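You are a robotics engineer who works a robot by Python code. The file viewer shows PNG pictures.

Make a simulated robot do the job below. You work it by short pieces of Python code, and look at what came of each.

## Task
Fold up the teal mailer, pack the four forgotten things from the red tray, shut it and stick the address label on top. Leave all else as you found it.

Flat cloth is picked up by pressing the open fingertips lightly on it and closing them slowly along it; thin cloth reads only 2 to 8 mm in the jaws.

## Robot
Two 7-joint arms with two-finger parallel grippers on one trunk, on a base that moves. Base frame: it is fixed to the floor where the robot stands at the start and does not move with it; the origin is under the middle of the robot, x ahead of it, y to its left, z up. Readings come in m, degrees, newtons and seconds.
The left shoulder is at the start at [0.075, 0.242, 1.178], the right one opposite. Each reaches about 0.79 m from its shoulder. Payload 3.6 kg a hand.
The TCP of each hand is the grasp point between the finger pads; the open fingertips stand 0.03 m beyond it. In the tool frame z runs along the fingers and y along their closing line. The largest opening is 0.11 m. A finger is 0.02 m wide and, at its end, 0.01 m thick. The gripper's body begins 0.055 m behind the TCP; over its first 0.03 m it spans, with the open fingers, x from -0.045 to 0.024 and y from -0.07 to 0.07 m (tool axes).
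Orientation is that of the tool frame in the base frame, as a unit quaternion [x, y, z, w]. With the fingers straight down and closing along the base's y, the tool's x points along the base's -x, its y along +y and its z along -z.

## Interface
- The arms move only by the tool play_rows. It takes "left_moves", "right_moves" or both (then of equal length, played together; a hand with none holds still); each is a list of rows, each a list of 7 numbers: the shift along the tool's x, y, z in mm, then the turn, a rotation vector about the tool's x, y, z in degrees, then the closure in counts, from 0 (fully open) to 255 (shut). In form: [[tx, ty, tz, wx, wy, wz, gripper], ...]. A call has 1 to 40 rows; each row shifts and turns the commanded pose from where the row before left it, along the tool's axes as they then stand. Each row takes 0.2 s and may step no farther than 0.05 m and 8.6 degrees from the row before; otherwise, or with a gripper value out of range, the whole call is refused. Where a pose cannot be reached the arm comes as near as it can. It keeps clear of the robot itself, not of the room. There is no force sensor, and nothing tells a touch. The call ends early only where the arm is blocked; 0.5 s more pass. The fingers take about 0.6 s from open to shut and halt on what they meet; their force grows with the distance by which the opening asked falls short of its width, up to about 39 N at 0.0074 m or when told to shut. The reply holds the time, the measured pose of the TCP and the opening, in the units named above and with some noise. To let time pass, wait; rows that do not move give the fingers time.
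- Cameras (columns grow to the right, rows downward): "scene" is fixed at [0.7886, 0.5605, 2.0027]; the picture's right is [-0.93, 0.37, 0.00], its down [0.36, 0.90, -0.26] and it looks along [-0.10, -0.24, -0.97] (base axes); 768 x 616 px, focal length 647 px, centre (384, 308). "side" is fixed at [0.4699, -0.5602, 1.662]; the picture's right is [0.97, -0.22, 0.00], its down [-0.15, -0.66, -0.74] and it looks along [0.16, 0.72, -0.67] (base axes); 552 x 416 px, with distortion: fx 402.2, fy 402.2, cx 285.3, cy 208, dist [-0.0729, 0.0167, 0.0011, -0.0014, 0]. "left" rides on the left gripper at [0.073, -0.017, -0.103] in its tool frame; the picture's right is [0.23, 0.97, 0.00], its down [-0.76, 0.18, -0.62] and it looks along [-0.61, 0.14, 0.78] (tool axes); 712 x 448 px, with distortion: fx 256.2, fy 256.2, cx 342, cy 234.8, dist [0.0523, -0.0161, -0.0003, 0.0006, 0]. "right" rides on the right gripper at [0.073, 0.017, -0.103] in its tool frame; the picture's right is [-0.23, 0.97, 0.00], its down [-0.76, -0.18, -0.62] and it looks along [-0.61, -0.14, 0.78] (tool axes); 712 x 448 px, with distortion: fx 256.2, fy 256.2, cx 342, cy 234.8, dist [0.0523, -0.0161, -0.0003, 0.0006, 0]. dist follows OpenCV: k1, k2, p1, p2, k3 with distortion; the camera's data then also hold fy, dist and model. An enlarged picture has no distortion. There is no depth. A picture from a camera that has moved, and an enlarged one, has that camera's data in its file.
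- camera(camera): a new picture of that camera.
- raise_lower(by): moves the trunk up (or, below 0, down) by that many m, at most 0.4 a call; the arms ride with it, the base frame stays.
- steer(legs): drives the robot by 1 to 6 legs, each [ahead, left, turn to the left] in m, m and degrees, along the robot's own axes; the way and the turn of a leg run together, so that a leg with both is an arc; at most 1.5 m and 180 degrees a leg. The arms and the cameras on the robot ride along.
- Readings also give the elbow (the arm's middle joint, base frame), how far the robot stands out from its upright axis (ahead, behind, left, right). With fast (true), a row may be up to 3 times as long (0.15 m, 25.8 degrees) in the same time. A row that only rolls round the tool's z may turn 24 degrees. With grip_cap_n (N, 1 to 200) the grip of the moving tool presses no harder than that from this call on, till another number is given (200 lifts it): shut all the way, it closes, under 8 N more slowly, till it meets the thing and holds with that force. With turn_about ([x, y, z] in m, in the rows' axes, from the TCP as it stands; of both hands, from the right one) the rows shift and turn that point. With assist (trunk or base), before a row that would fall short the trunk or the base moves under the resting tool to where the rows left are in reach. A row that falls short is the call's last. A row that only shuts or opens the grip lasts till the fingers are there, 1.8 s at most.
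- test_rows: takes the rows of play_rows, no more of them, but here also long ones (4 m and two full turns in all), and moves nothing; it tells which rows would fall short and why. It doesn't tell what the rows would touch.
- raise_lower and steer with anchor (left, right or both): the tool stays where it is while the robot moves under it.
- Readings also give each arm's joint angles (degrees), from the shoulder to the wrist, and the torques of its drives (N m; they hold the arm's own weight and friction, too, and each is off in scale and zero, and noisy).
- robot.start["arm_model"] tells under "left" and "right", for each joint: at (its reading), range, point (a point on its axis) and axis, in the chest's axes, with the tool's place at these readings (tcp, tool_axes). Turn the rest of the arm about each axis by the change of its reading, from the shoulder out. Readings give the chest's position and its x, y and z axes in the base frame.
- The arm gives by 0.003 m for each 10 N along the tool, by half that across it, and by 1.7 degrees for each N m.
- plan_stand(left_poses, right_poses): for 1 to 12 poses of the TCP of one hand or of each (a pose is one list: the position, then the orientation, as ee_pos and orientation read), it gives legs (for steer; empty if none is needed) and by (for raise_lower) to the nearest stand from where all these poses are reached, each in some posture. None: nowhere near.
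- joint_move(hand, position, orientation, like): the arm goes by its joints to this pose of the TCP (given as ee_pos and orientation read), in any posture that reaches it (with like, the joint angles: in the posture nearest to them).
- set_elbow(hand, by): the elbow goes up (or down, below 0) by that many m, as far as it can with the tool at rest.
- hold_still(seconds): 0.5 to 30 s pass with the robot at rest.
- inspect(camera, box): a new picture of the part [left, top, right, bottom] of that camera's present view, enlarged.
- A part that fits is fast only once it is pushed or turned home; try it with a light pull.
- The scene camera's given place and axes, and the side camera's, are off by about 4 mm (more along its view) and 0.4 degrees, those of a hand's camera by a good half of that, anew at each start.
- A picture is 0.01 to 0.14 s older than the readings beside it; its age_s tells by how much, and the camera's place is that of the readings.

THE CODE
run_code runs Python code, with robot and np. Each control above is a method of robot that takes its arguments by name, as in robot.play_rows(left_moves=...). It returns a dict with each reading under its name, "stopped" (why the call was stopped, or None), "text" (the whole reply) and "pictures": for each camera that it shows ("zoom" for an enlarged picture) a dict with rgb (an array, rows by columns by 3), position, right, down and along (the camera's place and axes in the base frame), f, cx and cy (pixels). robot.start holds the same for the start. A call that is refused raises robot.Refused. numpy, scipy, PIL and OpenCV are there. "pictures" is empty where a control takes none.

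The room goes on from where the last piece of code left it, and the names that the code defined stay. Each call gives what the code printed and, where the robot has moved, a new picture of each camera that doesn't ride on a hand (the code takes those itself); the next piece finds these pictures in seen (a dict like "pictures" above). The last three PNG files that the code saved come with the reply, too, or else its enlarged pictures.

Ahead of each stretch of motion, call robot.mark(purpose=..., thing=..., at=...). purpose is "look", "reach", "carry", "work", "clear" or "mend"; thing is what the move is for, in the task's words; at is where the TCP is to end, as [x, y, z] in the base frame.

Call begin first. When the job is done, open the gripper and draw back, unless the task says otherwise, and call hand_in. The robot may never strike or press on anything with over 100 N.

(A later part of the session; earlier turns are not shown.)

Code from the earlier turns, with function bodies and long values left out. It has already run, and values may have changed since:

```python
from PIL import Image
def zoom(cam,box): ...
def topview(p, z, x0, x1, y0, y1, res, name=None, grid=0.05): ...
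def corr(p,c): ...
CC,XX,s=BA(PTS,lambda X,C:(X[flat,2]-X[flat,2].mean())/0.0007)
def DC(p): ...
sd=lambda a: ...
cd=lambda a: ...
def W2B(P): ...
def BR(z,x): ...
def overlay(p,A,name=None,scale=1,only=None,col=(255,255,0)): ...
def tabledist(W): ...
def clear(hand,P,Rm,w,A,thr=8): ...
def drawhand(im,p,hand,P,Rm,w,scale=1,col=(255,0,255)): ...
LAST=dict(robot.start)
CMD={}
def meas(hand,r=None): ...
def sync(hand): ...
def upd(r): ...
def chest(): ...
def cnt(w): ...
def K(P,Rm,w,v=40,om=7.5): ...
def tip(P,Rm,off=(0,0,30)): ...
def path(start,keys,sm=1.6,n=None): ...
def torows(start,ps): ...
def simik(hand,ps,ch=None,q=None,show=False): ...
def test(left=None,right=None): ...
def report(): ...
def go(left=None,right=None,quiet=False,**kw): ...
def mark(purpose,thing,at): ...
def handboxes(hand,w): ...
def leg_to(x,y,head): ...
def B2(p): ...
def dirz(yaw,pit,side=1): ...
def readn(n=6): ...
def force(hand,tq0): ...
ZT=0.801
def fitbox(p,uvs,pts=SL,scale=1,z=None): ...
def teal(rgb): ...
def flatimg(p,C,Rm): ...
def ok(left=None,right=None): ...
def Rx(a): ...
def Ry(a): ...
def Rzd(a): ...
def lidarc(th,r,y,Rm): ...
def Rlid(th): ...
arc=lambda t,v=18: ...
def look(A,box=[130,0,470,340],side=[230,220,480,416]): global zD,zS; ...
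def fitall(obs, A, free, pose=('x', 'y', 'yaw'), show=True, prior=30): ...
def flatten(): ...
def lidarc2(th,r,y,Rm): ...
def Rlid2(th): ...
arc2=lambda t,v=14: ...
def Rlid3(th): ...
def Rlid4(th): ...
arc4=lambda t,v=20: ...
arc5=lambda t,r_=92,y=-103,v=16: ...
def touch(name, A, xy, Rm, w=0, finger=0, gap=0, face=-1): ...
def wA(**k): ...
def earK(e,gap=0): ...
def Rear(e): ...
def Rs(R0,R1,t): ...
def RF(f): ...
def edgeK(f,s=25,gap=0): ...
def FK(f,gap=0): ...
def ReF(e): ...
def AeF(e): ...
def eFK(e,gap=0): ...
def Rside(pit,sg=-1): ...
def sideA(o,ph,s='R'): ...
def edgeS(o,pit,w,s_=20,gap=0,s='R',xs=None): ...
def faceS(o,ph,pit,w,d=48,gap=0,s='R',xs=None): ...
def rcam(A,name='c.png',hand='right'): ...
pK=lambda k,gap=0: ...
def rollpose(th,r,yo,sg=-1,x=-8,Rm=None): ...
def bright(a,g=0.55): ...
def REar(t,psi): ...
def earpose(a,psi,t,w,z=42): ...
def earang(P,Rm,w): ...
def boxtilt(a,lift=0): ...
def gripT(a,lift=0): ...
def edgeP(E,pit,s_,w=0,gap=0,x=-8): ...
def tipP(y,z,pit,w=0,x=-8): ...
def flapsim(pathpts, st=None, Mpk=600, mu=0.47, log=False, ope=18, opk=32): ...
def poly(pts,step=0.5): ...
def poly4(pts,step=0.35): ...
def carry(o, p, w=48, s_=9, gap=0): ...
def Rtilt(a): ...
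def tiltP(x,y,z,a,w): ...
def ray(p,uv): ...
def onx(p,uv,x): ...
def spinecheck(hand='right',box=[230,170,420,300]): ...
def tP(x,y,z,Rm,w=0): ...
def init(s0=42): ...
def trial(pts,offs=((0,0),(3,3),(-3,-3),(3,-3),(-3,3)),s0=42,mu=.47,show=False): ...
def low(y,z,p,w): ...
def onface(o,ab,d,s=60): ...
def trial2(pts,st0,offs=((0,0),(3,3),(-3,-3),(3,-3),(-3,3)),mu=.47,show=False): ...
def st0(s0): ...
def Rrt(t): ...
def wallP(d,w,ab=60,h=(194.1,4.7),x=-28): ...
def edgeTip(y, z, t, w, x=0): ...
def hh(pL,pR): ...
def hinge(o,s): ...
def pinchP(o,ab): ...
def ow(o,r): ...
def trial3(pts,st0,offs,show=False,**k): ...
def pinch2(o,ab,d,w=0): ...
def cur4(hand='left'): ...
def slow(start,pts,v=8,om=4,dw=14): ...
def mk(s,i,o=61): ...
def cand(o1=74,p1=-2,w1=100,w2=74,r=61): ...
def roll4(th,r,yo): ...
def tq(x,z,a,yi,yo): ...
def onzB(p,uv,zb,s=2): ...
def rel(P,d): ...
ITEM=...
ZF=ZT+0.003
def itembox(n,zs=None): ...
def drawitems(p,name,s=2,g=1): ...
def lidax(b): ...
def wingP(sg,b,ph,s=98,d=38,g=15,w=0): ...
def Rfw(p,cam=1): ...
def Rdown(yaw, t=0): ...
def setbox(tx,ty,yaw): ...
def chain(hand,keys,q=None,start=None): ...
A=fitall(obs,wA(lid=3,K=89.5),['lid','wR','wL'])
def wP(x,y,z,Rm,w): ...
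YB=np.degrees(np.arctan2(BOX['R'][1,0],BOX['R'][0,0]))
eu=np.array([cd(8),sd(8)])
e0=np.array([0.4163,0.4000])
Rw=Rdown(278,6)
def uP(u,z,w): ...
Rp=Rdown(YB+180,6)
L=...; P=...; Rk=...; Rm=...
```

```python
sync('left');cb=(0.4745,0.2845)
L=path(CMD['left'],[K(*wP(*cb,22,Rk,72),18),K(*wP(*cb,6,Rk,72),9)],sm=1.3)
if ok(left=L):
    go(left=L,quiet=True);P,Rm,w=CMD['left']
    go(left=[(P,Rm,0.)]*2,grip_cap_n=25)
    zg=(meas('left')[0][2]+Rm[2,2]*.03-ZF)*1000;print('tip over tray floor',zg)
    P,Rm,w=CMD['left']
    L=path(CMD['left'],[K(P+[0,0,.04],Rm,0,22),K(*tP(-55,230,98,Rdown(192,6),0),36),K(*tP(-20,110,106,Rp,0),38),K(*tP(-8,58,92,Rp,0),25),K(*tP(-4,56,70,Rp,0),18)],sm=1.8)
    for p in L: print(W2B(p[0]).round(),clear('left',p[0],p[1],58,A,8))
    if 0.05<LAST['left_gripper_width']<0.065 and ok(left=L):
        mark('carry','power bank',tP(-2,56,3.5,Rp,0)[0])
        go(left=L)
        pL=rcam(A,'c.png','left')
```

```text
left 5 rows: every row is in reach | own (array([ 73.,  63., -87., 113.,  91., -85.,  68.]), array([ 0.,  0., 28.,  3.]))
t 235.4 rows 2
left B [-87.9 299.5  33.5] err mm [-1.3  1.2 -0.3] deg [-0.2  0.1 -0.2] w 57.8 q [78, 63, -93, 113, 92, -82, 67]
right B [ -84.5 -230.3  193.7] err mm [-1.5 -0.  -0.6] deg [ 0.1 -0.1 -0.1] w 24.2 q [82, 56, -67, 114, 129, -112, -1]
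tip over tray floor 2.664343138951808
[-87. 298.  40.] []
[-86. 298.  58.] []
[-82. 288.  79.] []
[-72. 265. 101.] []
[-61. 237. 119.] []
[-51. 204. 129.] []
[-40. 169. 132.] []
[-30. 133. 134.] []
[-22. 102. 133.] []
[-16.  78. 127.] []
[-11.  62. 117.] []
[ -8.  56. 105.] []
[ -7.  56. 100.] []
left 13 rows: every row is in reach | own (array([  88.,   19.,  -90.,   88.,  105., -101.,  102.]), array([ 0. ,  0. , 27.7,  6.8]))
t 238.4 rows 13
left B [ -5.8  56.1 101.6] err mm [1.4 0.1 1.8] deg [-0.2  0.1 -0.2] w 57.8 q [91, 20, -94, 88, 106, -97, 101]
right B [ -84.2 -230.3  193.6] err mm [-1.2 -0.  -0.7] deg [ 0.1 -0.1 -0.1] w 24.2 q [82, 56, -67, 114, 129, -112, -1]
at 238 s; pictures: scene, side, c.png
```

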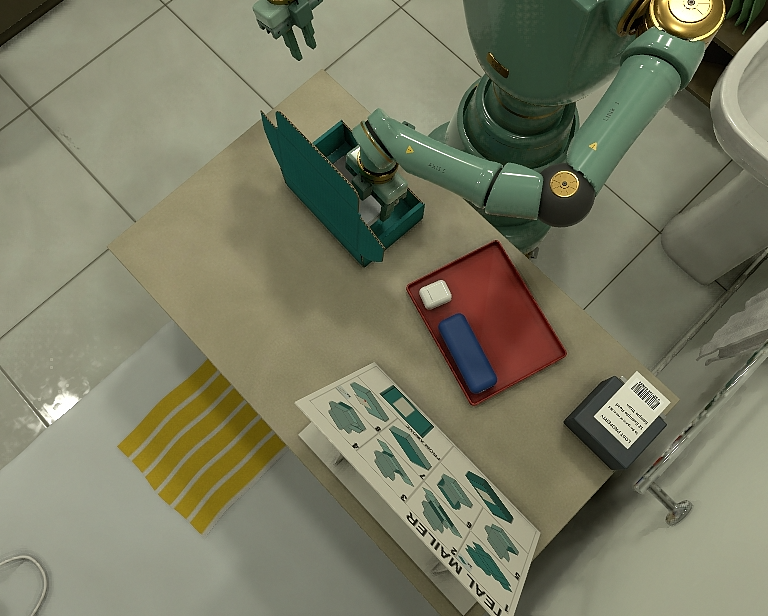

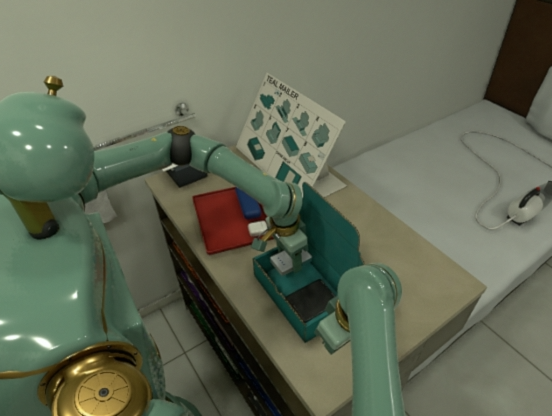

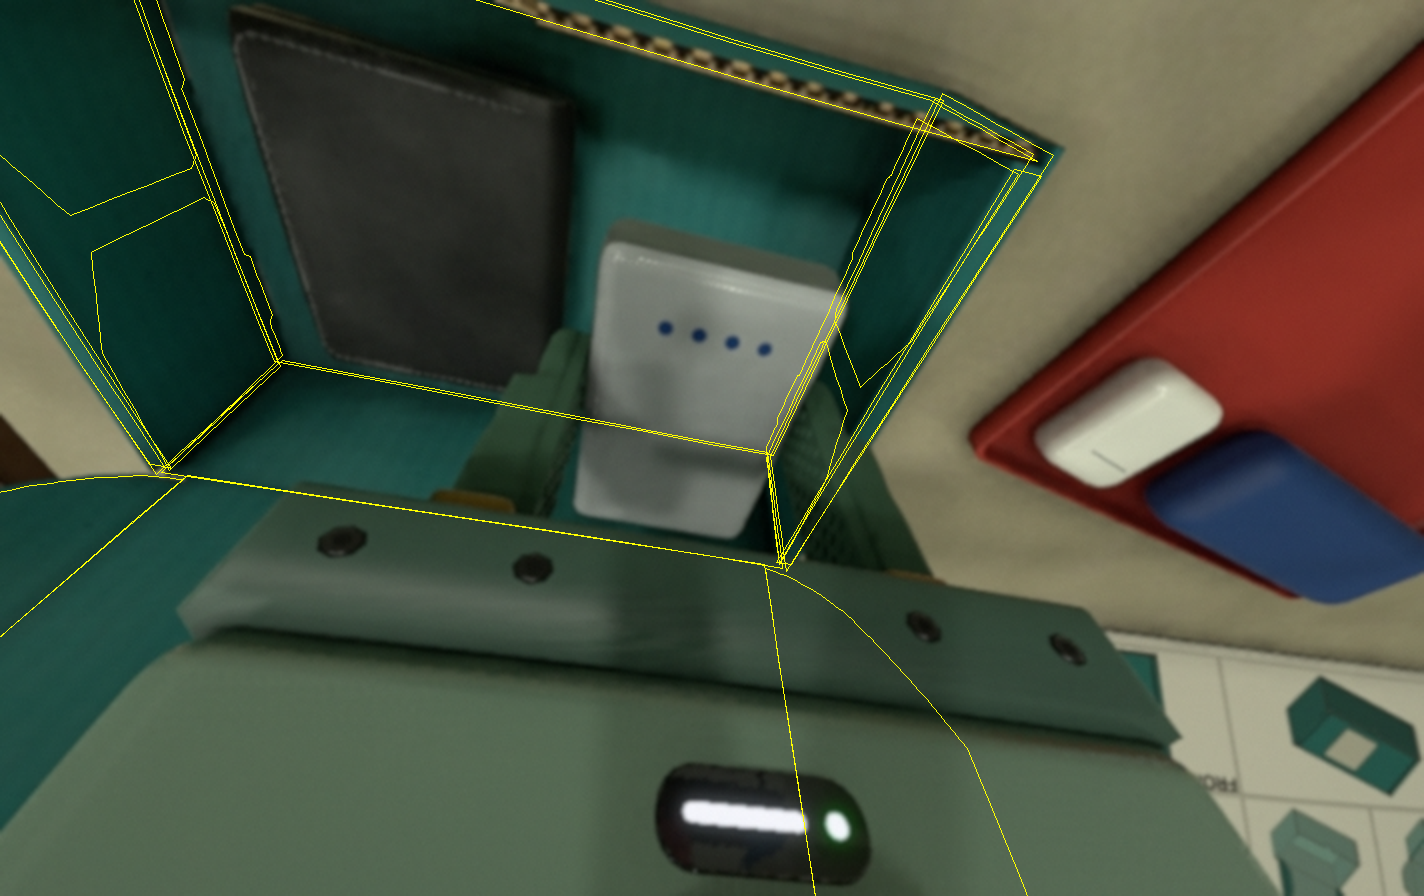

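```python
sync('left')
L=path(CMD['left'],[K(*tP(-4,57,22,Rp,0),22),K(*tP(-4,57,2.6,Rp,0),9)],sm=1.4)
if ok(left=L):
    go(left=L)
    P,Rm,w=CMD['left'];tp=W2B(P+Rm[:,2]*.03)
    print('tip',W2B(meas('left')[0]+Rm[:,2]*.03))
    cc=(0.5690,0.4000);Rc=Rdown(93.6,0)
    L=[(P,Rm,66.)]*3+path((P,Rm,66.),[K(*tP(tp[0],tp[1],30,Rp,66),18),K(*tP(-16,tp[1]+4,92,Rp,66),32),K(*tP(-35,130,108,Rdown(185,5),68),40),K(*tP(-20,270,108,Rdown(140,3),70),40),K(*wP(*cc,68,Rc,74),40)],sm=1.8)
    for p in L[3:]: print(W2B(p[0]).round(),clear('left',*p,A,10))
    if ok(left=L):
        mark('clear','power bank',L[6][0])
        go(left=L[:7],grip_cap_n=200,quiet=True)
        pW=rcam(A,'c.png','left')
        mark('reach','blue glasses case',wP(*cc,16,Rc,0)[0])
        go(left=L[7:])
        pL=corr(robot.camera(camera='left')['pictures']['left'],CC['L']);topview(pL,ZF+0.018,0.48,0.66,0.28,0.52,0.00025,'a.png',grid=0.02)
```

```text
left 6 rows: every row is in reach | own (array([ 80.,  18., -90.,  83.,  95., -95.,  97.]), array([ 0. ,  0. , 41.1,  3. ]))
t 239.7 rows 6
left B [-8.  58.5 32.9] err mm [-0.9  1.5  0.5] deg [-0.1 -0.   0.2] w 57.8 q [83, 18, -95, 84, 97, -91, 98]
right B [ -84.2 -230.3  193.7] err mm [-1.2 -0.  -0.6] deg [ 0.1 -0.1 -0.1] w 24.2 q [82, 56, -67, 114, 129, -112, -1]
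tip [-4.864  58.4686  3.0643]
[-7. 57. 38.] ['base/f- 7', 'eFL/r+ 8', 'eKL/r+ 8', 'sL/r+ 5', 'iL/r+ 6', 'table 9']
[-8. 57. 52.] ['eFL/r+ 8', 'eKL/r+ 8', 'sL/r+ 5', 'iL/r+ 6']
[-11.  58.  76.] ['sL/r+ 7', 'iL/r+ 7']
[-16.  62. 105.] ['sL/f+ 7', 'iL/f+ 8']
[-24.  80. 124.] []
[-32. 111. 133.] []
[-35. 140. 137.] []
[-34. 164. 138.] []
[-31. 187. 138.] []
[-28. 210. 138.] []
[-25. 232. 138.] []
[-23. 255. 138.] []
[-17. 275. 135.] []
[ -8. 292. 129.] []
[  3. 308. 123.] []
[ 13. 325. 116.] []
[ 23. 341. 110.] []
[ 33. 357. 103.] []
[ 41. 370.  98.] []
[ 44. 375.  96.] []
left 23 rows: every row is in reach | own (array([  78.,   49.,  -72.,   73.,  111., -107.,  -49.]), array([ 0. ,  0. , 39. , 11.3]))
t 245.4 rows 16
left B [ 41.7 375.8  97.1] err mm [-2.7  1.3  1.1] deg [ 0.1  0.3 -0. ] w 73.5 q [79, 50, -73, 74, 111, -107, -49]
right B [ -84.4 -230.2  193.7] err mm [-1.4  0.1 -0.6] deg [ 0.1 -0.1 -0.1] w 24.2 q [82, 56, -67, 114, 129, -112, -1]
at 245 s; pictures: scene, side, c.png, a.png
```

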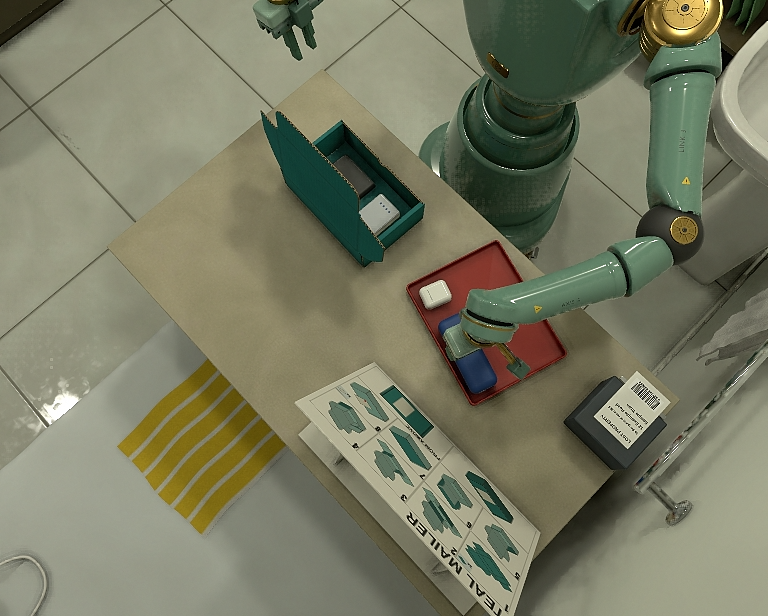

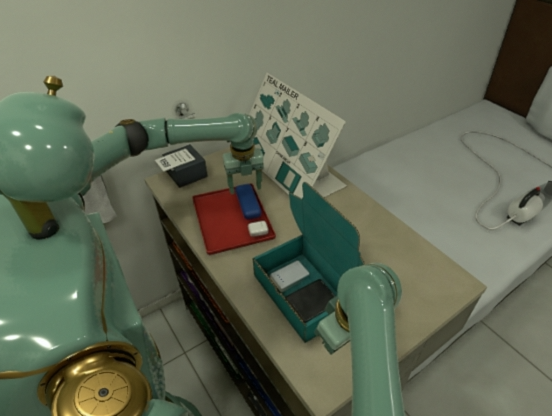

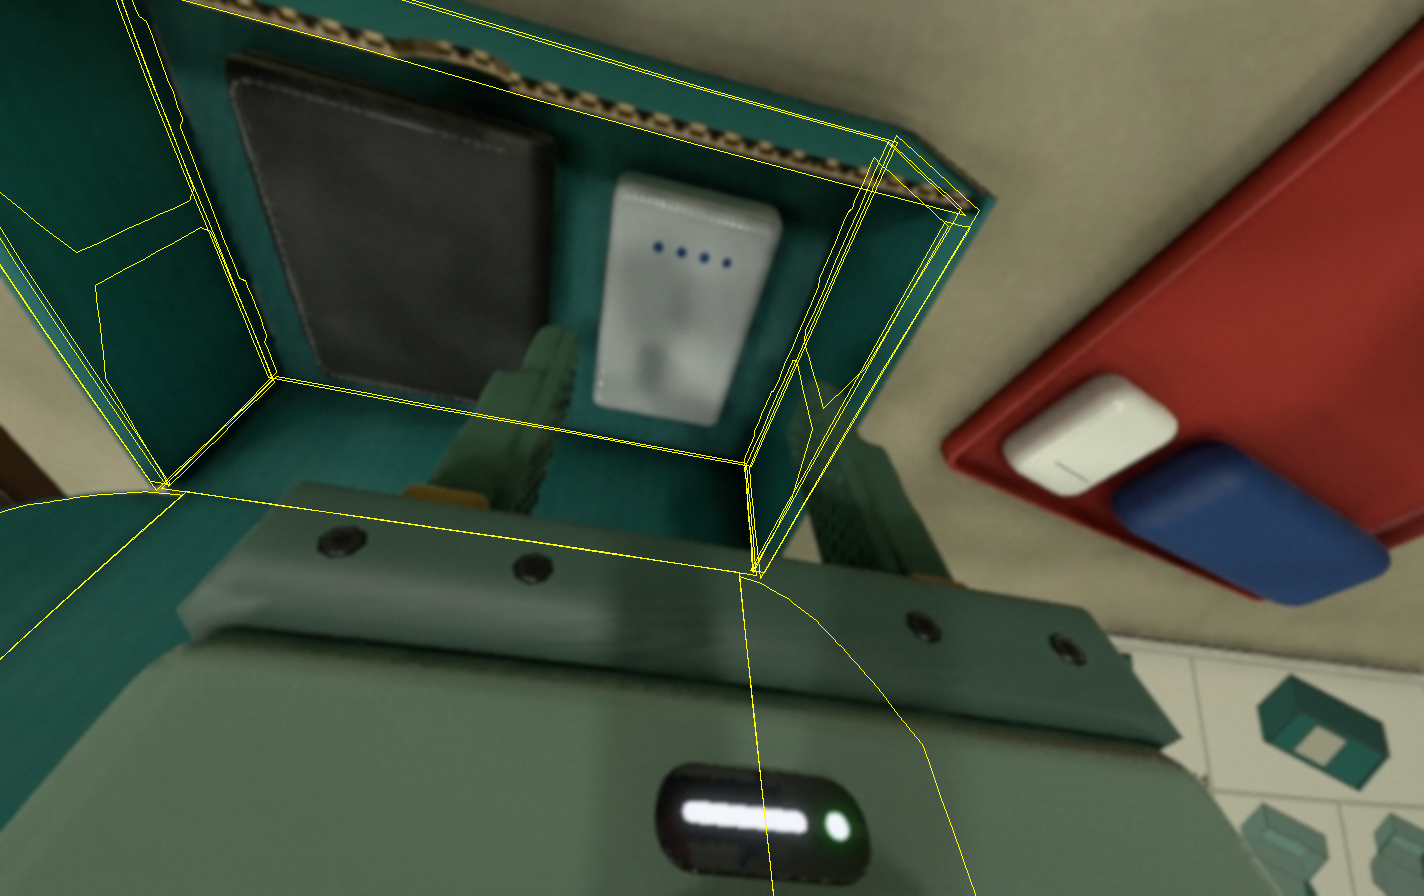

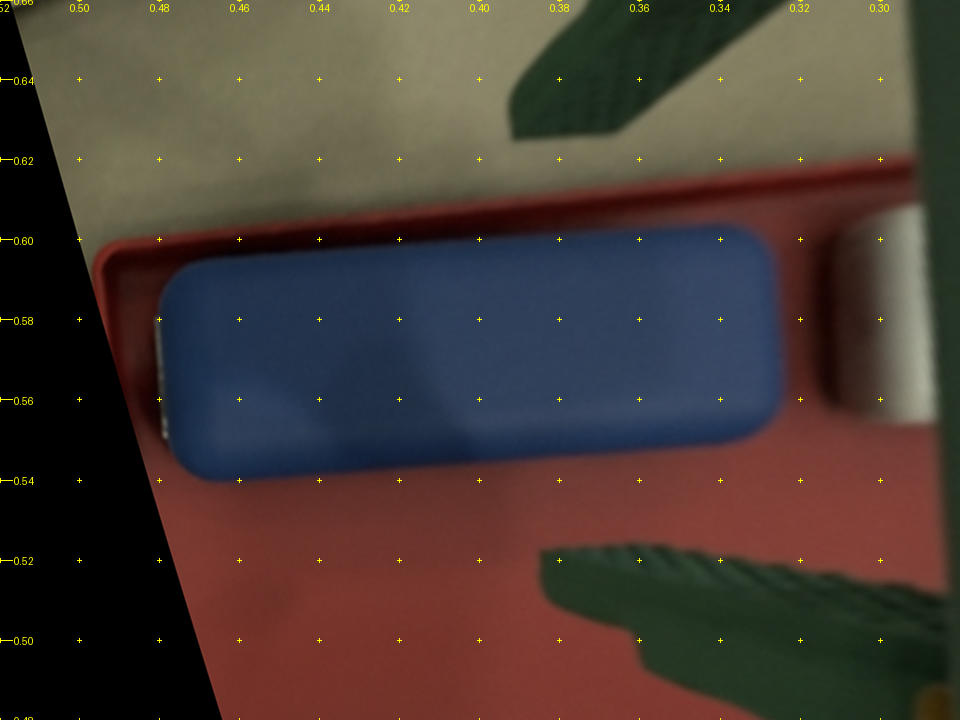

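```python
sync('left');cc=(0.5712,0.4030)
L=path(CMD['left'],[K(*wP(*cc,30,Rc,72),18),K(*wP(*cc,16,Rc,72),8)],sm=1.3)
if ok(left=L):
    go(left=L,quiet=True);P,Rm,w=CMD['left']
    go(left=[(P,Rm,0.)]*2,grip_cap_n=25)
    zg=(meas('left')[0][2]+Rm[2,2]*.03-ZF)*1000;print('tip over tray floor',zg)
    P,Rm,w=CMD['left'];Rq=Rdown(YB+90,0)
    L=path(CMD['left'],[K(P+[-.004,0,.04],Rm,0,20),K(*tP(0,300,105,Rdown(100,0),0),36),K(*tP(-32,190,115,Rq,0),40),K(*tP(-28,30,112,Rq,0),40),K(*tP(-23,2,90,Rq,0),22)],sm=1.8)
    for p in L: print(W2B(p[0]).round(),clear('left',p[0],p[1],58,A,15))
    if 0.05<LAST['left_gripper_width']<0.065 and ok(left=L):
        mark('carry','blue glasses case',tP(-22,0,31,Rq,0)[0])
        go(left=L)
        pL=rcam(A,'c.png','left');zD=DC(zoom('side',[230,210,390,350]));overlay(zD,A,'b.png',2,only=['base'])
```

```text
left 6 rows: every row is in reach | own (array([  73.,   46.,  -71.,   67.,  104., -100.,  -56.]), array([ 0. ,  0. , 53.5,  2.1]))
t 248.2 rows 2
left B [ 48.9 376.4  41.3] err mm [ 1.4 -0.2 -2.7] deg [ 0.  -0.3  0.3] w 54.3 q [73, 46, -72, 67, 104, -99, -56]
right B [ -84.5 -230.3  193.7] err mm [-1.5 -0.  -0.6] deg [ 0.1 -0.1 -0.1] w 24.2 q [82, 56, -67, 114, 129, -112, -1]
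tip over tray floor 10.299999999999976
[ 47. 377.  50.] []
[ 46. 377.  64.] []
[ 41. 372.  82.] []
[ 30. 354. 100.] []
[ 16. 328. 117.] []
[  2. 300. 131.] []
[-10. 267. 138.] []
[-20. 230. 141.] []
[-28. 194. 144.] []
[-31. 156. 144.] []
[-30. 118. 144.] []
[-29.  80. 143.] []
[-28.  45. 141.] []
[-26.  20. 133.] []
[-24.   7. 124.] []
[-23.   2. 120.] []
left 16 rows: every row is in reach | own (array([  90.,   10.,  -89.,   81.,  115., -107.,   15.]), array([ 0. ,  0. , 33.1,  9.6]))
t 251.9 rows 16
left B [-22.8   1.1 115.7] err mm [ 0.2 -0.9 -4.3] deg [ 0.2 -0.1  0.2] w 54.3 q [88, 10, -87, 80, 114, -109, 17]
right B [ -84.2 -230.3  193.6] err mm [-1.2 -0.  -0.7] deg [ 0.1 -0.1 -0.1] w 24.2 q [82, 56, -67, 114, 129, -112, -1]
at 252 s; pictures: scene, side, c.png, b.png
```

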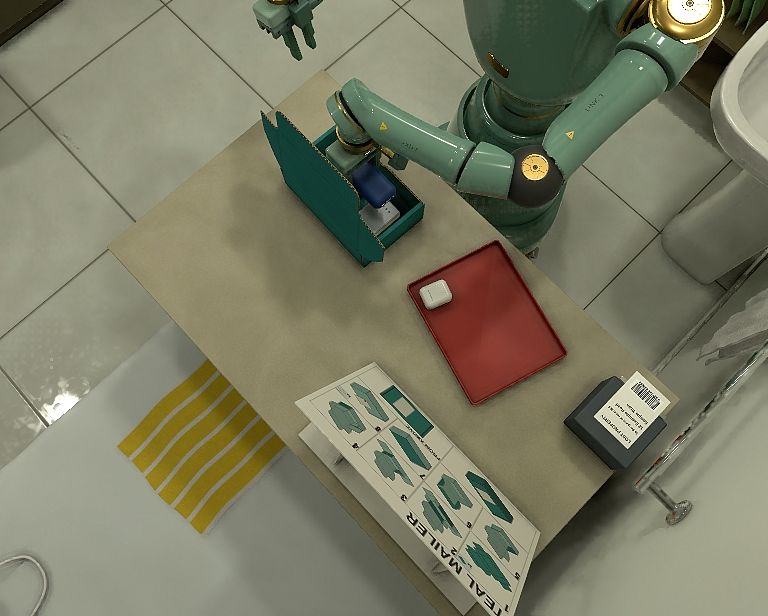

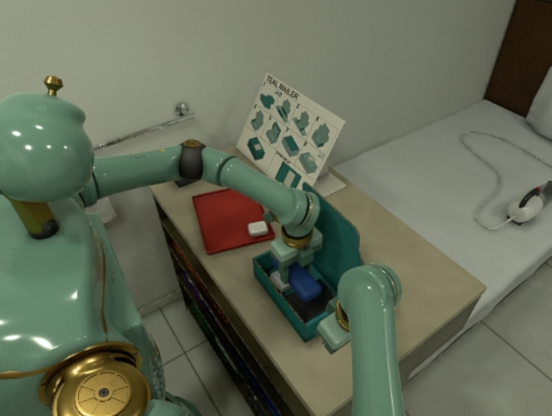

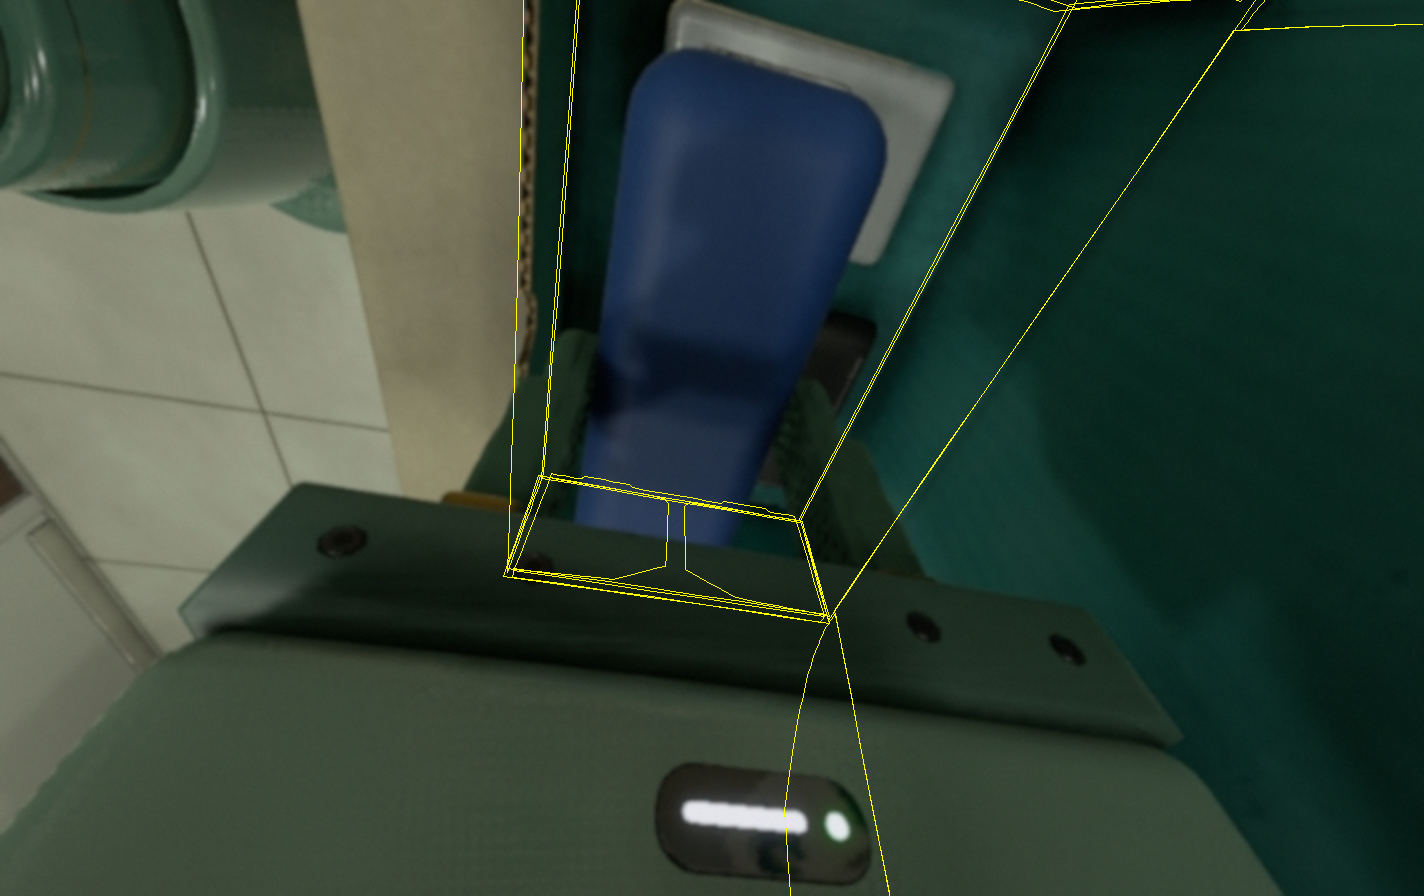

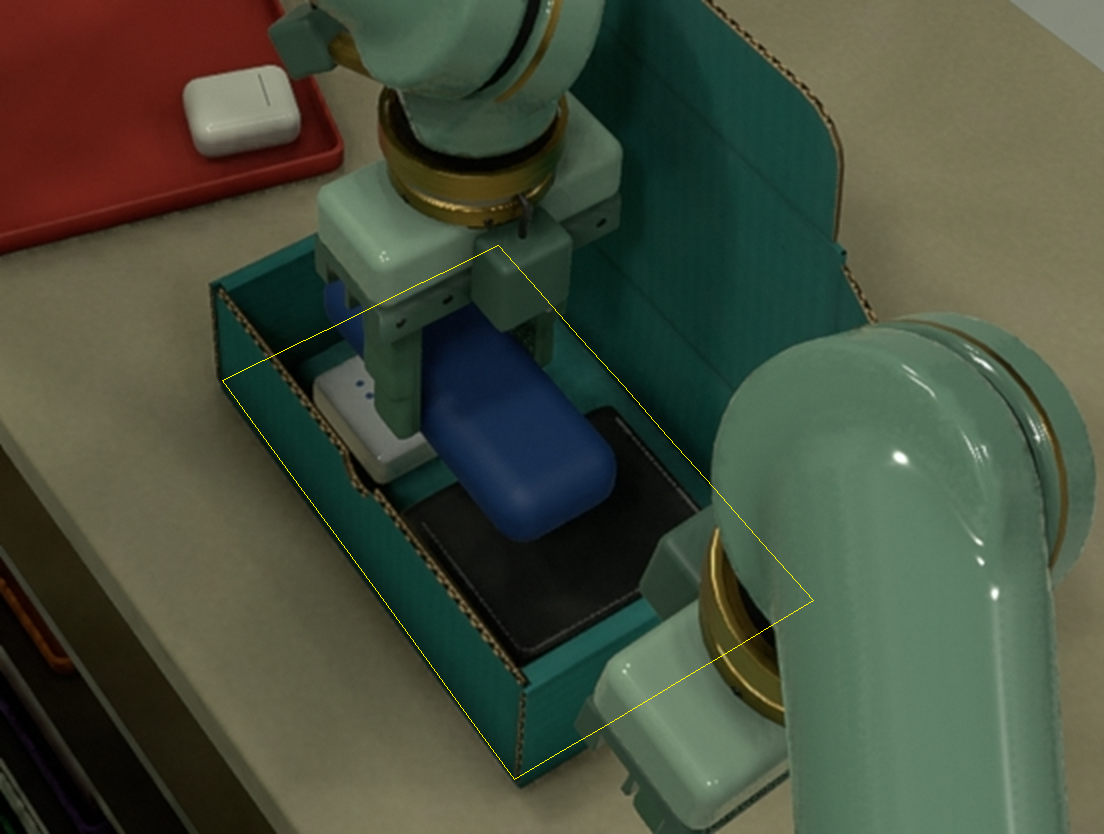

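```python
sync('left')
L=path(CMD['left'],[K(*tP(-22,0,45,Rq,0),20),K(*tP(-22,0,28,Rq,0),8)],sm=1.4)
if ok(left=L):
    go(left=L)
    P,Rm,w=CMD['left'];tp=W2B(P+Rm[:,2]*.03)
    print('tip',W2B(meas('left')[0]+Rm[:,2]*.03))
    ce=(0.5800,0.2775);Re=Rdown(181.8,14)
    L=[(P,Rm,63.)]*3+path((P,Rm,63.),[K(*tP(tp[0],tp[1],55,Rq,63),16),K(*tP(-28,tp[1]+6,96,Rq,63),28),K(*tP(-42,110,108,Rdown(135,5),62),40),K(*tP(-25,205,100,Rdown(172,12),60),36),K(*wP(ce[0]-.004,ce[1],58,Re,60),30)],sm=1.8)
    for p in L[3:]: print(W2B(p[0]).round(),clear('left',*p,A,15))
    if ok(left=L):
        mark('clear','blue glasses case',L[6][0])
        go(left=L[:7],grip_cap_n=200,quiet=True)
        pW=rcam(A,'c.png','left')
        mark('reach','white earbud case',wP(*ce,8,Re,0)[0])
        go(left=L[7:])
        pL=corr(robot.camera(camera='left')['pictures']['left'],CC['L']);topview(pL,ZF+0.011,0.52,0.66,0.21,0.35,0.00015,'a.png',grid=0.01)
```

```text
left 6 rows: every row is in reach | own (array([  81.,    8.,  -87.,   76.,  105., -104.,   11.]), array([ 0. ,  0. , 31.5,  2.5]))
t 253.4 rows 6
left B [-20.4  -0.1  61.8] err mm [ 1.6 -0.1  3.8] deg [ 0.3 -0.2  0.3] w 54.3 q [82, 8, -88, 76, 106, -104, 12]
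right B [ -84.8 -230.4  193.9] err mm [-1.7 -0.1 -0.4] deg [ 0.1 -0.1 -0.1] w 24.2 q [82, 56, -67, 114, 129, -112, -1]
tip [-20.3842  -0.0867  31.8   ]
[-22.  -0.  63.] ['F/r- 7']
[-22.   0.  76.] ['F/r- 9']
[-24.   2.  97.] ['F/f- 11']
[-28.  11. 118.] []
[-32.  34. 129.] []
[-36.  65. 133.] []
[-40.  95. 136.] []
[-41. 120. 137.] []
[-39. 140. 135.] []
[-37. 159. 134.] []
[-34. 178. 132.] []
[-31. 197. 130.] []
[-24. 217. 121.] []
[-12. 237. 104.] []
[ -1. 253.  90.] []
[  3. 259.  85.] []
left 19 rows: every row is in reach | own (array([ 78.,  53., -82., 102.,  94., -86.,  59.]), array([ 0. ,  0. , 31.3,  6.5]))
t 258.2 rows 12
left B [  4.8 257.6  85.3] err mm [ 2.  -1.4  0.2] deg [-0.1  0.3  0.4] w 59.7 q [81, 53, -86, 102, 94, -84, 59]
right B [ -84.3 -230.3  193.6] err mm [-1.3 -0.  -0.7] deg [ 0.1 -0.1 -0.1] w 24.2 q [82, 56, -67, 114, 129, -112, -1]
at 258 s; pictures: scene, side, c.png, a.png
```

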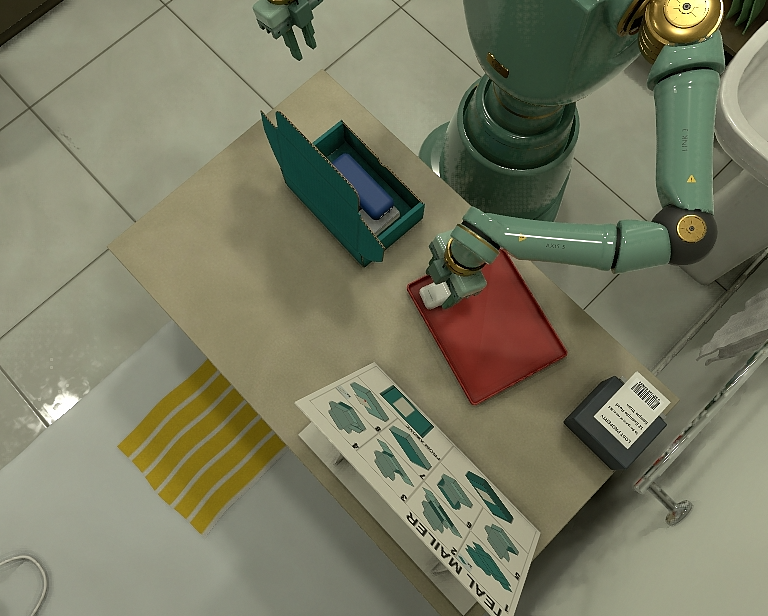

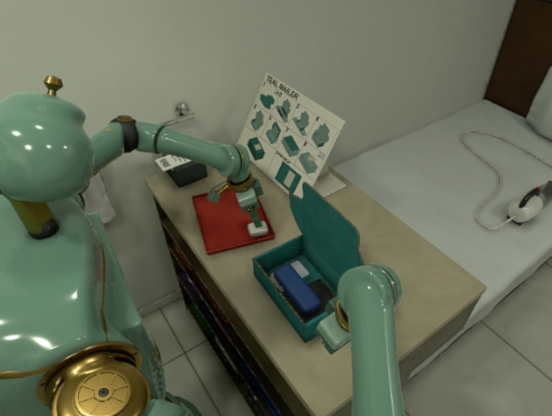

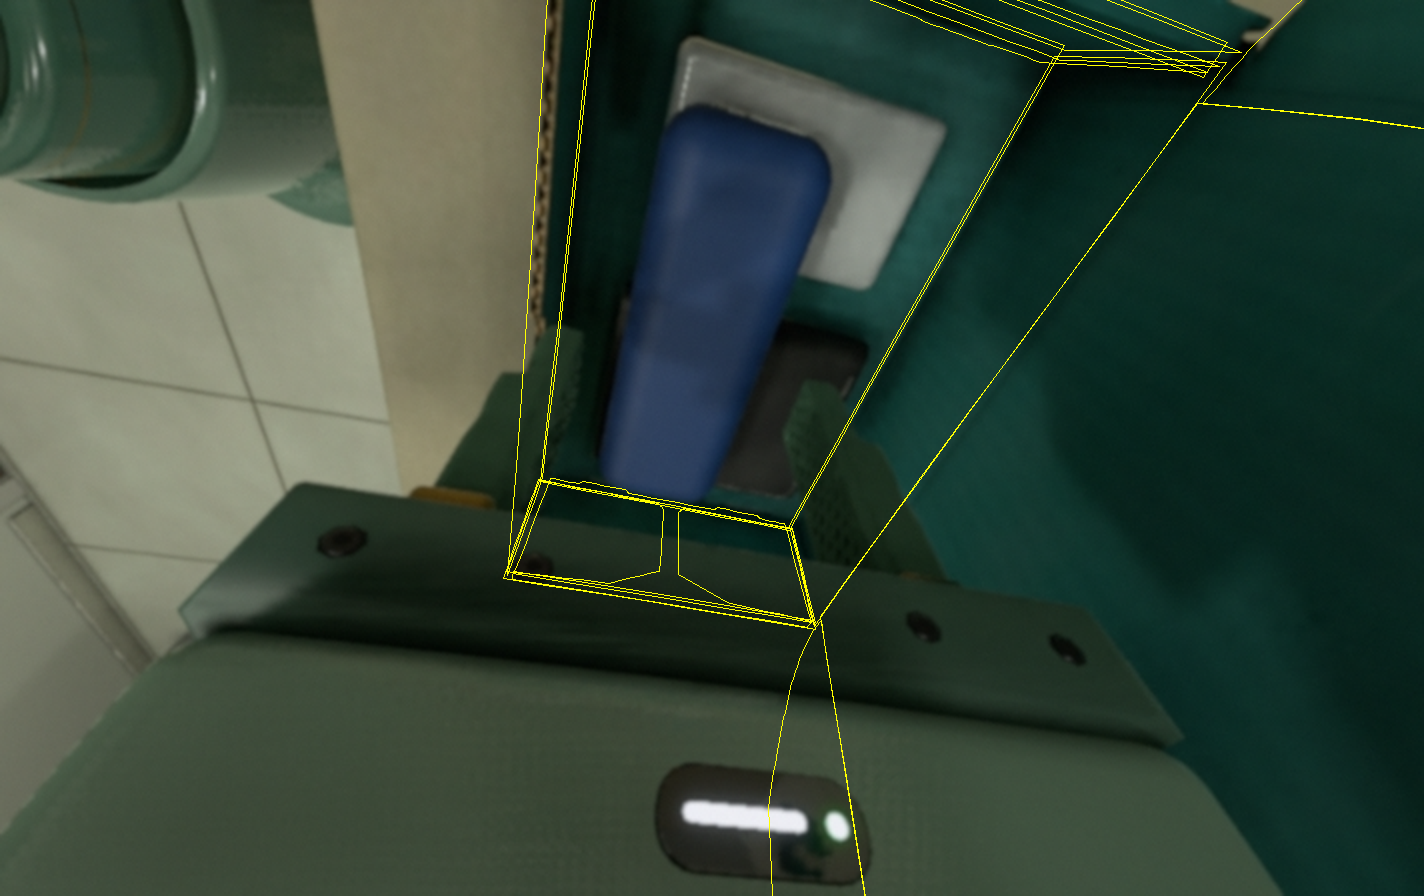

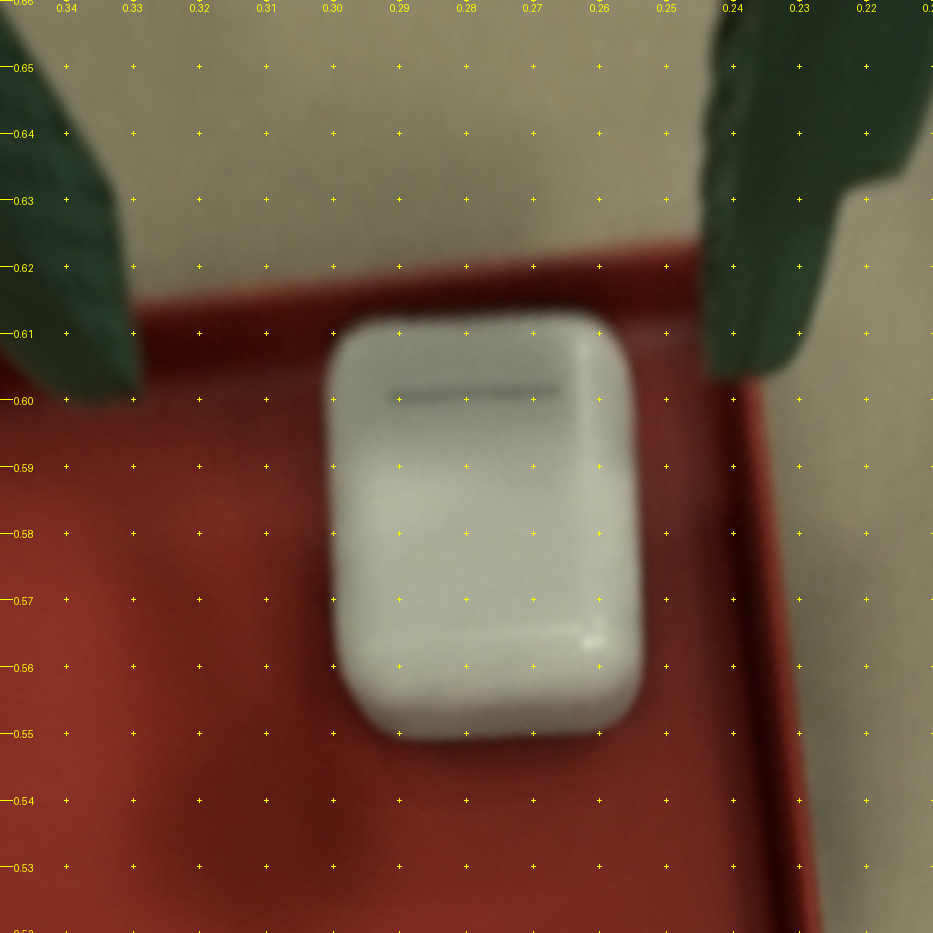

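```python
sync('left');ce=(0.5785,0.2800)
L=path(CMD['left'],[K(*wP(*ce,26,Re,58),16),K(*wP(*ce,8.5,Re,58),7)],sm=1.3)
if ok(left=L):
    go(left=L);P,Rm,w=CMD['left']
    go(left=[(P,Rm,0.)]*2,grip_cap_n=18)
    zg=(meas('left')[0][2]+Rm[2,2]*.03-ZF)*1000;print('tip over tray floor',zg)
    P,Rm,w=CMD['left'];Rq=Rdown(YB+180,14)
    L=path(CMD['left'],[K(P+[-.004,0,.04],Rm,0,22),K(*tP(-5,200,100,Rdown(190,14),0),36),K(*tP(-5,90,106,Rq,0),40),K(*tP(16,-30,96,Rq,0),38),K(*tP(34,-42,72,Rq,0),20)],sm=1.8)
    for p in L: print(W2B(p[0]).round(),clear('left',p[0],p[1],46,A,15))
    if 0.04<LAST['left_gripper_width']<0.05 and ok(left=L):
        mark('carry','white earbud case',tP(39,-42,23,Rq,0)[0])
        go(left=L)
        pL=rcam(A,'c.png','left');zD=DC(zoom('side',[230,210,390,350]));overlay(zD,A,'b.png',2,only=['base'])
```

```text
left 6 rows: every row is in reach | own (array([ 72.,  51., -81.,  97.,  87., -81.,  55.]), array([ 0. ,  0. , 42.7,  2.4]))
t 260.0 rows 6
left B [  6.5 261.3  35.4] err mm [ 0.5  0.7 -0.2] deg [ 0.1 -0.2 -0.3] w 58.0 q [76, 51, -86, 97, 88, -78, 55]
right B [ -84.3 -230.3  193.6] err mm [-1.3 -0.  -0.7] deg [ 0.1 -0.1 -0.1] w 24.2 q [82, 56, -67, 114, 129, -112, -1]
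t 261.7 rows 2
left B [  6.3 261.2  35.7] err mm [0.3 0.7 0.1] deg [-0.1 -0.2 -0.3] w 42.9 q [76, 51, -86, 98, 88, -78, 55]
right B [ -84.3 -230.3  193.6] err mm [-1.3 -0.  -0.7] deg [ 0.1 -0.1 -0.1] w 24.2 q [82, 56, -67, 114, 129, -112, -1]
tip over tray floor 5.591128211720031
[  5. 261.  42.] ['table 12']
[  4. 261.  58.] []
[  0. 253.  80.] []
[ -5. 232. 102.] []
[-10. 204. 121.] []
[-12. 170. 131.] []
[-12. 131. 133.] []
[-11.  93. 134.] []
[ -6.  56. 132.] []
[ -0.  20. 129.] []
[  7. -13. 125.] []
[ 15. -33. 116.] []
[ 24. -40. 105.] ['lid/block 15']
[ 27. -42. 101.] ['lid/block 12']
left 14 rows: every row is in reach | own (array([ 86.,   1., -88.,  70.,  94., -99., 102.]), array([ 0. ,  0. , 24.1, 10.4]))
t 264.9 rows 14
left B [ 23.8 -41.2 102. ] err mm [-2.9  0.8  0.9] deg [-0.1 -0.4 -0.6] w 42.9 q [88, 2, -91, 72, 96, -97, 102]
right B [ -84.2 -230.3  193.6] err mm [-1.2 -0.  -0.7] deg [ 0.1 -0.1 -0.1] w 24.2 q [82, 56, -67, 114, 129, -112, -1]
at 265 s; pictures: scene, side, c.png, b.png
```

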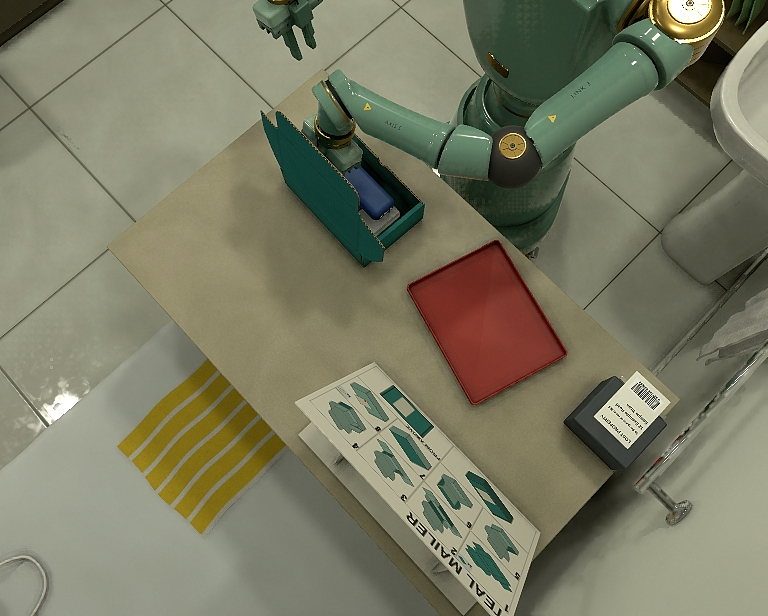

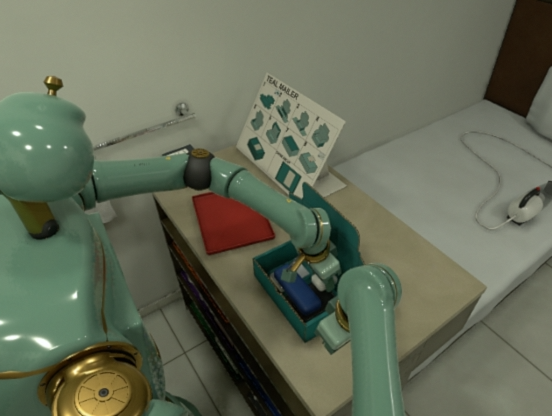

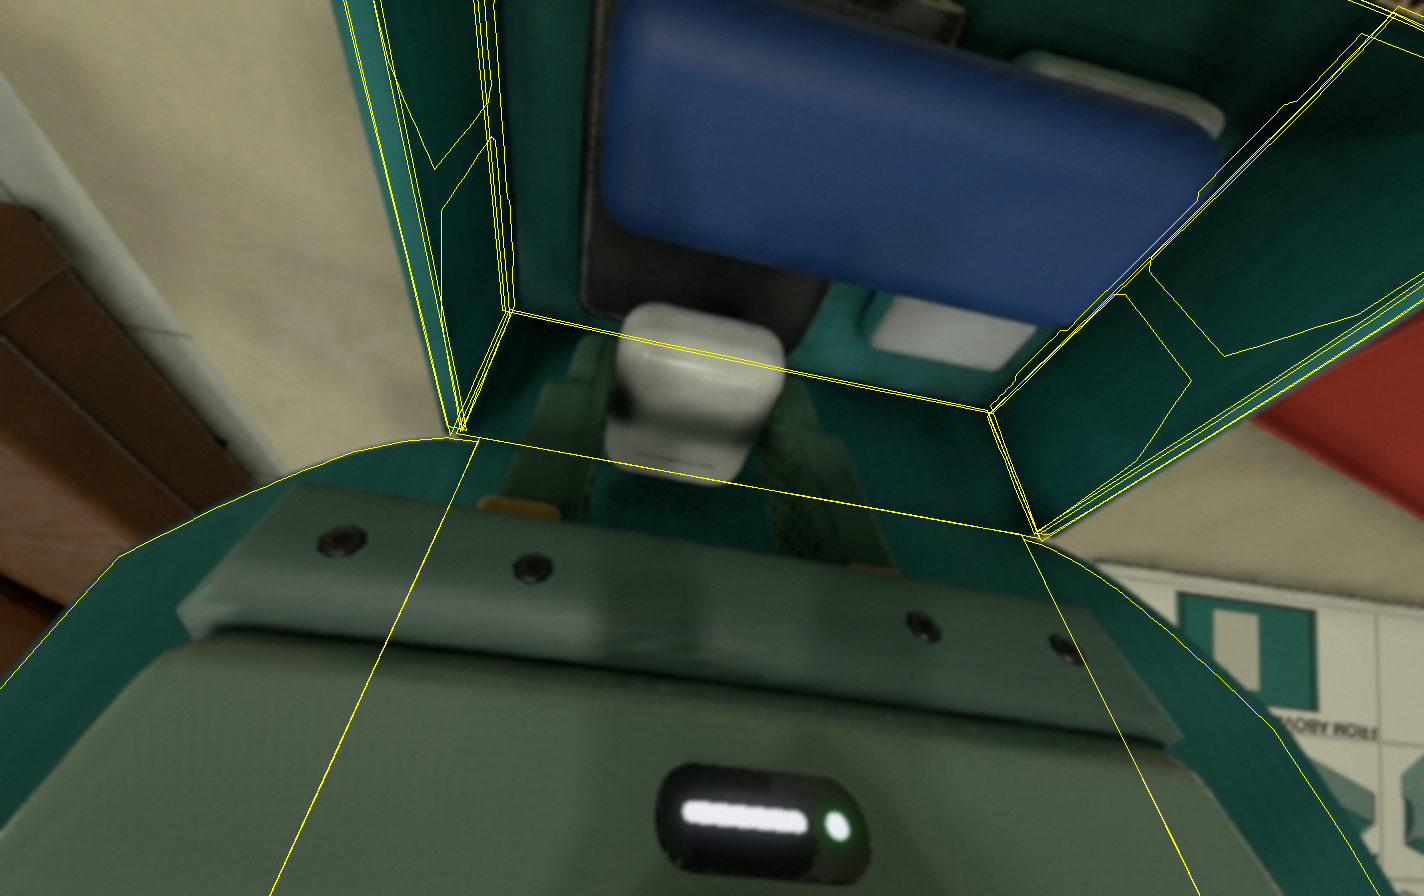

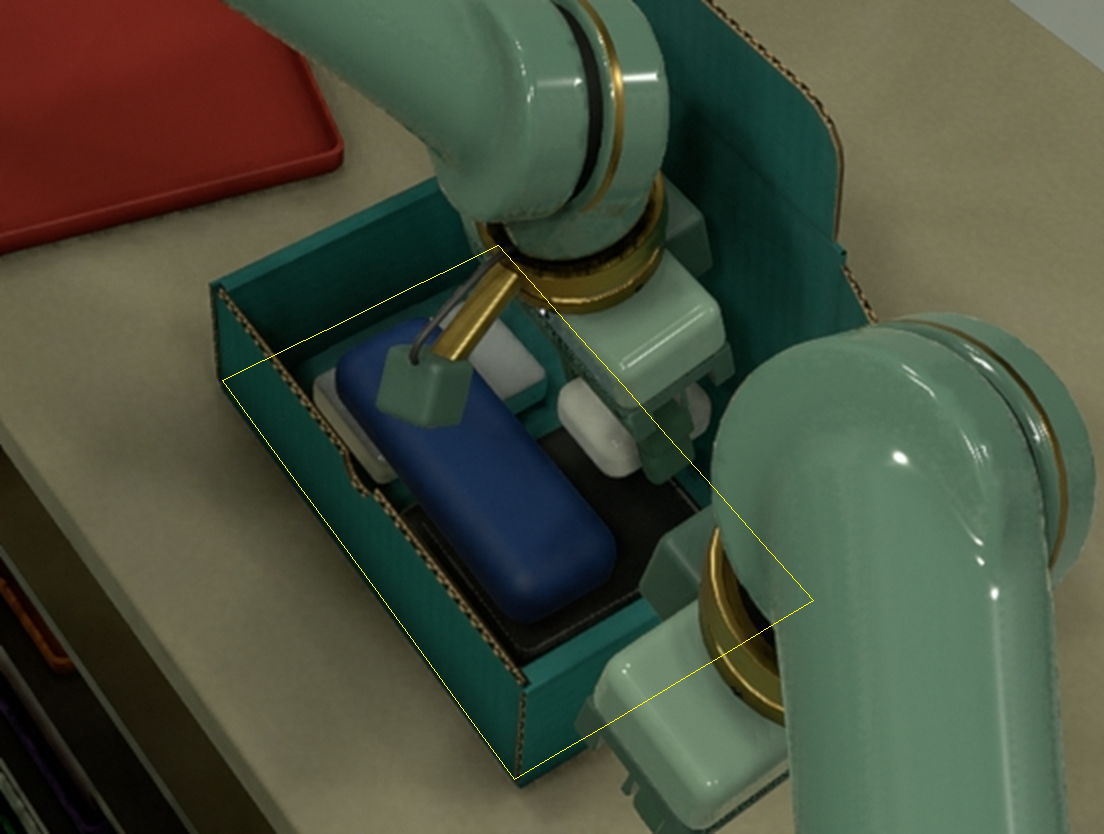

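```python
sync('left')
L=path(CMD['left'],[K(*tP(38,-42,52,Rq,0),14),K(*tP(39,-42,36,Rq,0),14),K(*tP(39,-42,24.3,Rq,0),7)],sm=1.2)
if ok(left=L):
    go(left=L)
    P,Rm,w=CMD['left'];tp=W2B(P+Rm[:,2]*.03)
    print('tip',W2B(meas('left')[0]+Rm[:,2]*.03))
    L=[(P,Rm,55.)]*3+path((P,Rm,55.),[K(*tP(tp[0]-4,tp[1],48,Rq,55),16),K(*tP(10,tp[1]+6,92,Rq,50),28)],sm=1.2)
    mark('clear','white earbud case',L[-1][0])
    go(left=L,grip_cap_n=200)
    pL=rcam(A,'c.png','left');look(A,box=[230,60,500,320],side=[200,170,420,370])
```

```text
left 6 rows: every row is in reach | own (array([ 80.,  -1., -87.,  64.,  87., -95.,  97.]), array([ 0. ,  0. , 22.3,  2.5]))
t 266.4 rows 6
left B [ 31.6 -42.8  52.7] err mm [-0.1 -0.8 -0.7] deg [-0.  -0.1  0.1] w 42.9 q [83, -1, -92, 64, 90, -91, 97]
right B [ -84.3 -230.5  193.6] err mm [-1.3 -0.2 -0.7] deg [ 0.1 -0.1 -0.1] w 24.2 q [82, 56, -67, 114, 129, -112, -1]
tip [ 38.8956 -42.8482  23.5911]
t 269.0 rows 8
left B [  3.2 -36.5 122.8] err mm [ 0.5 -0.5  1.7] deg [ 0.2 -0.1  0. ] w 50.2 q [90, 5, -91, 79, 99, -101, 109]
right B [ -84.3 -230.4  193.6] err mm [-1.2 -0.1 -0.7] deg [ 0.1 -0.1 -0.1] w 24.2 q [82, 56, -67, 114, 129, -112, -1]
at 269 s; pictures: scene, side, c.png, a.png, b.png
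```

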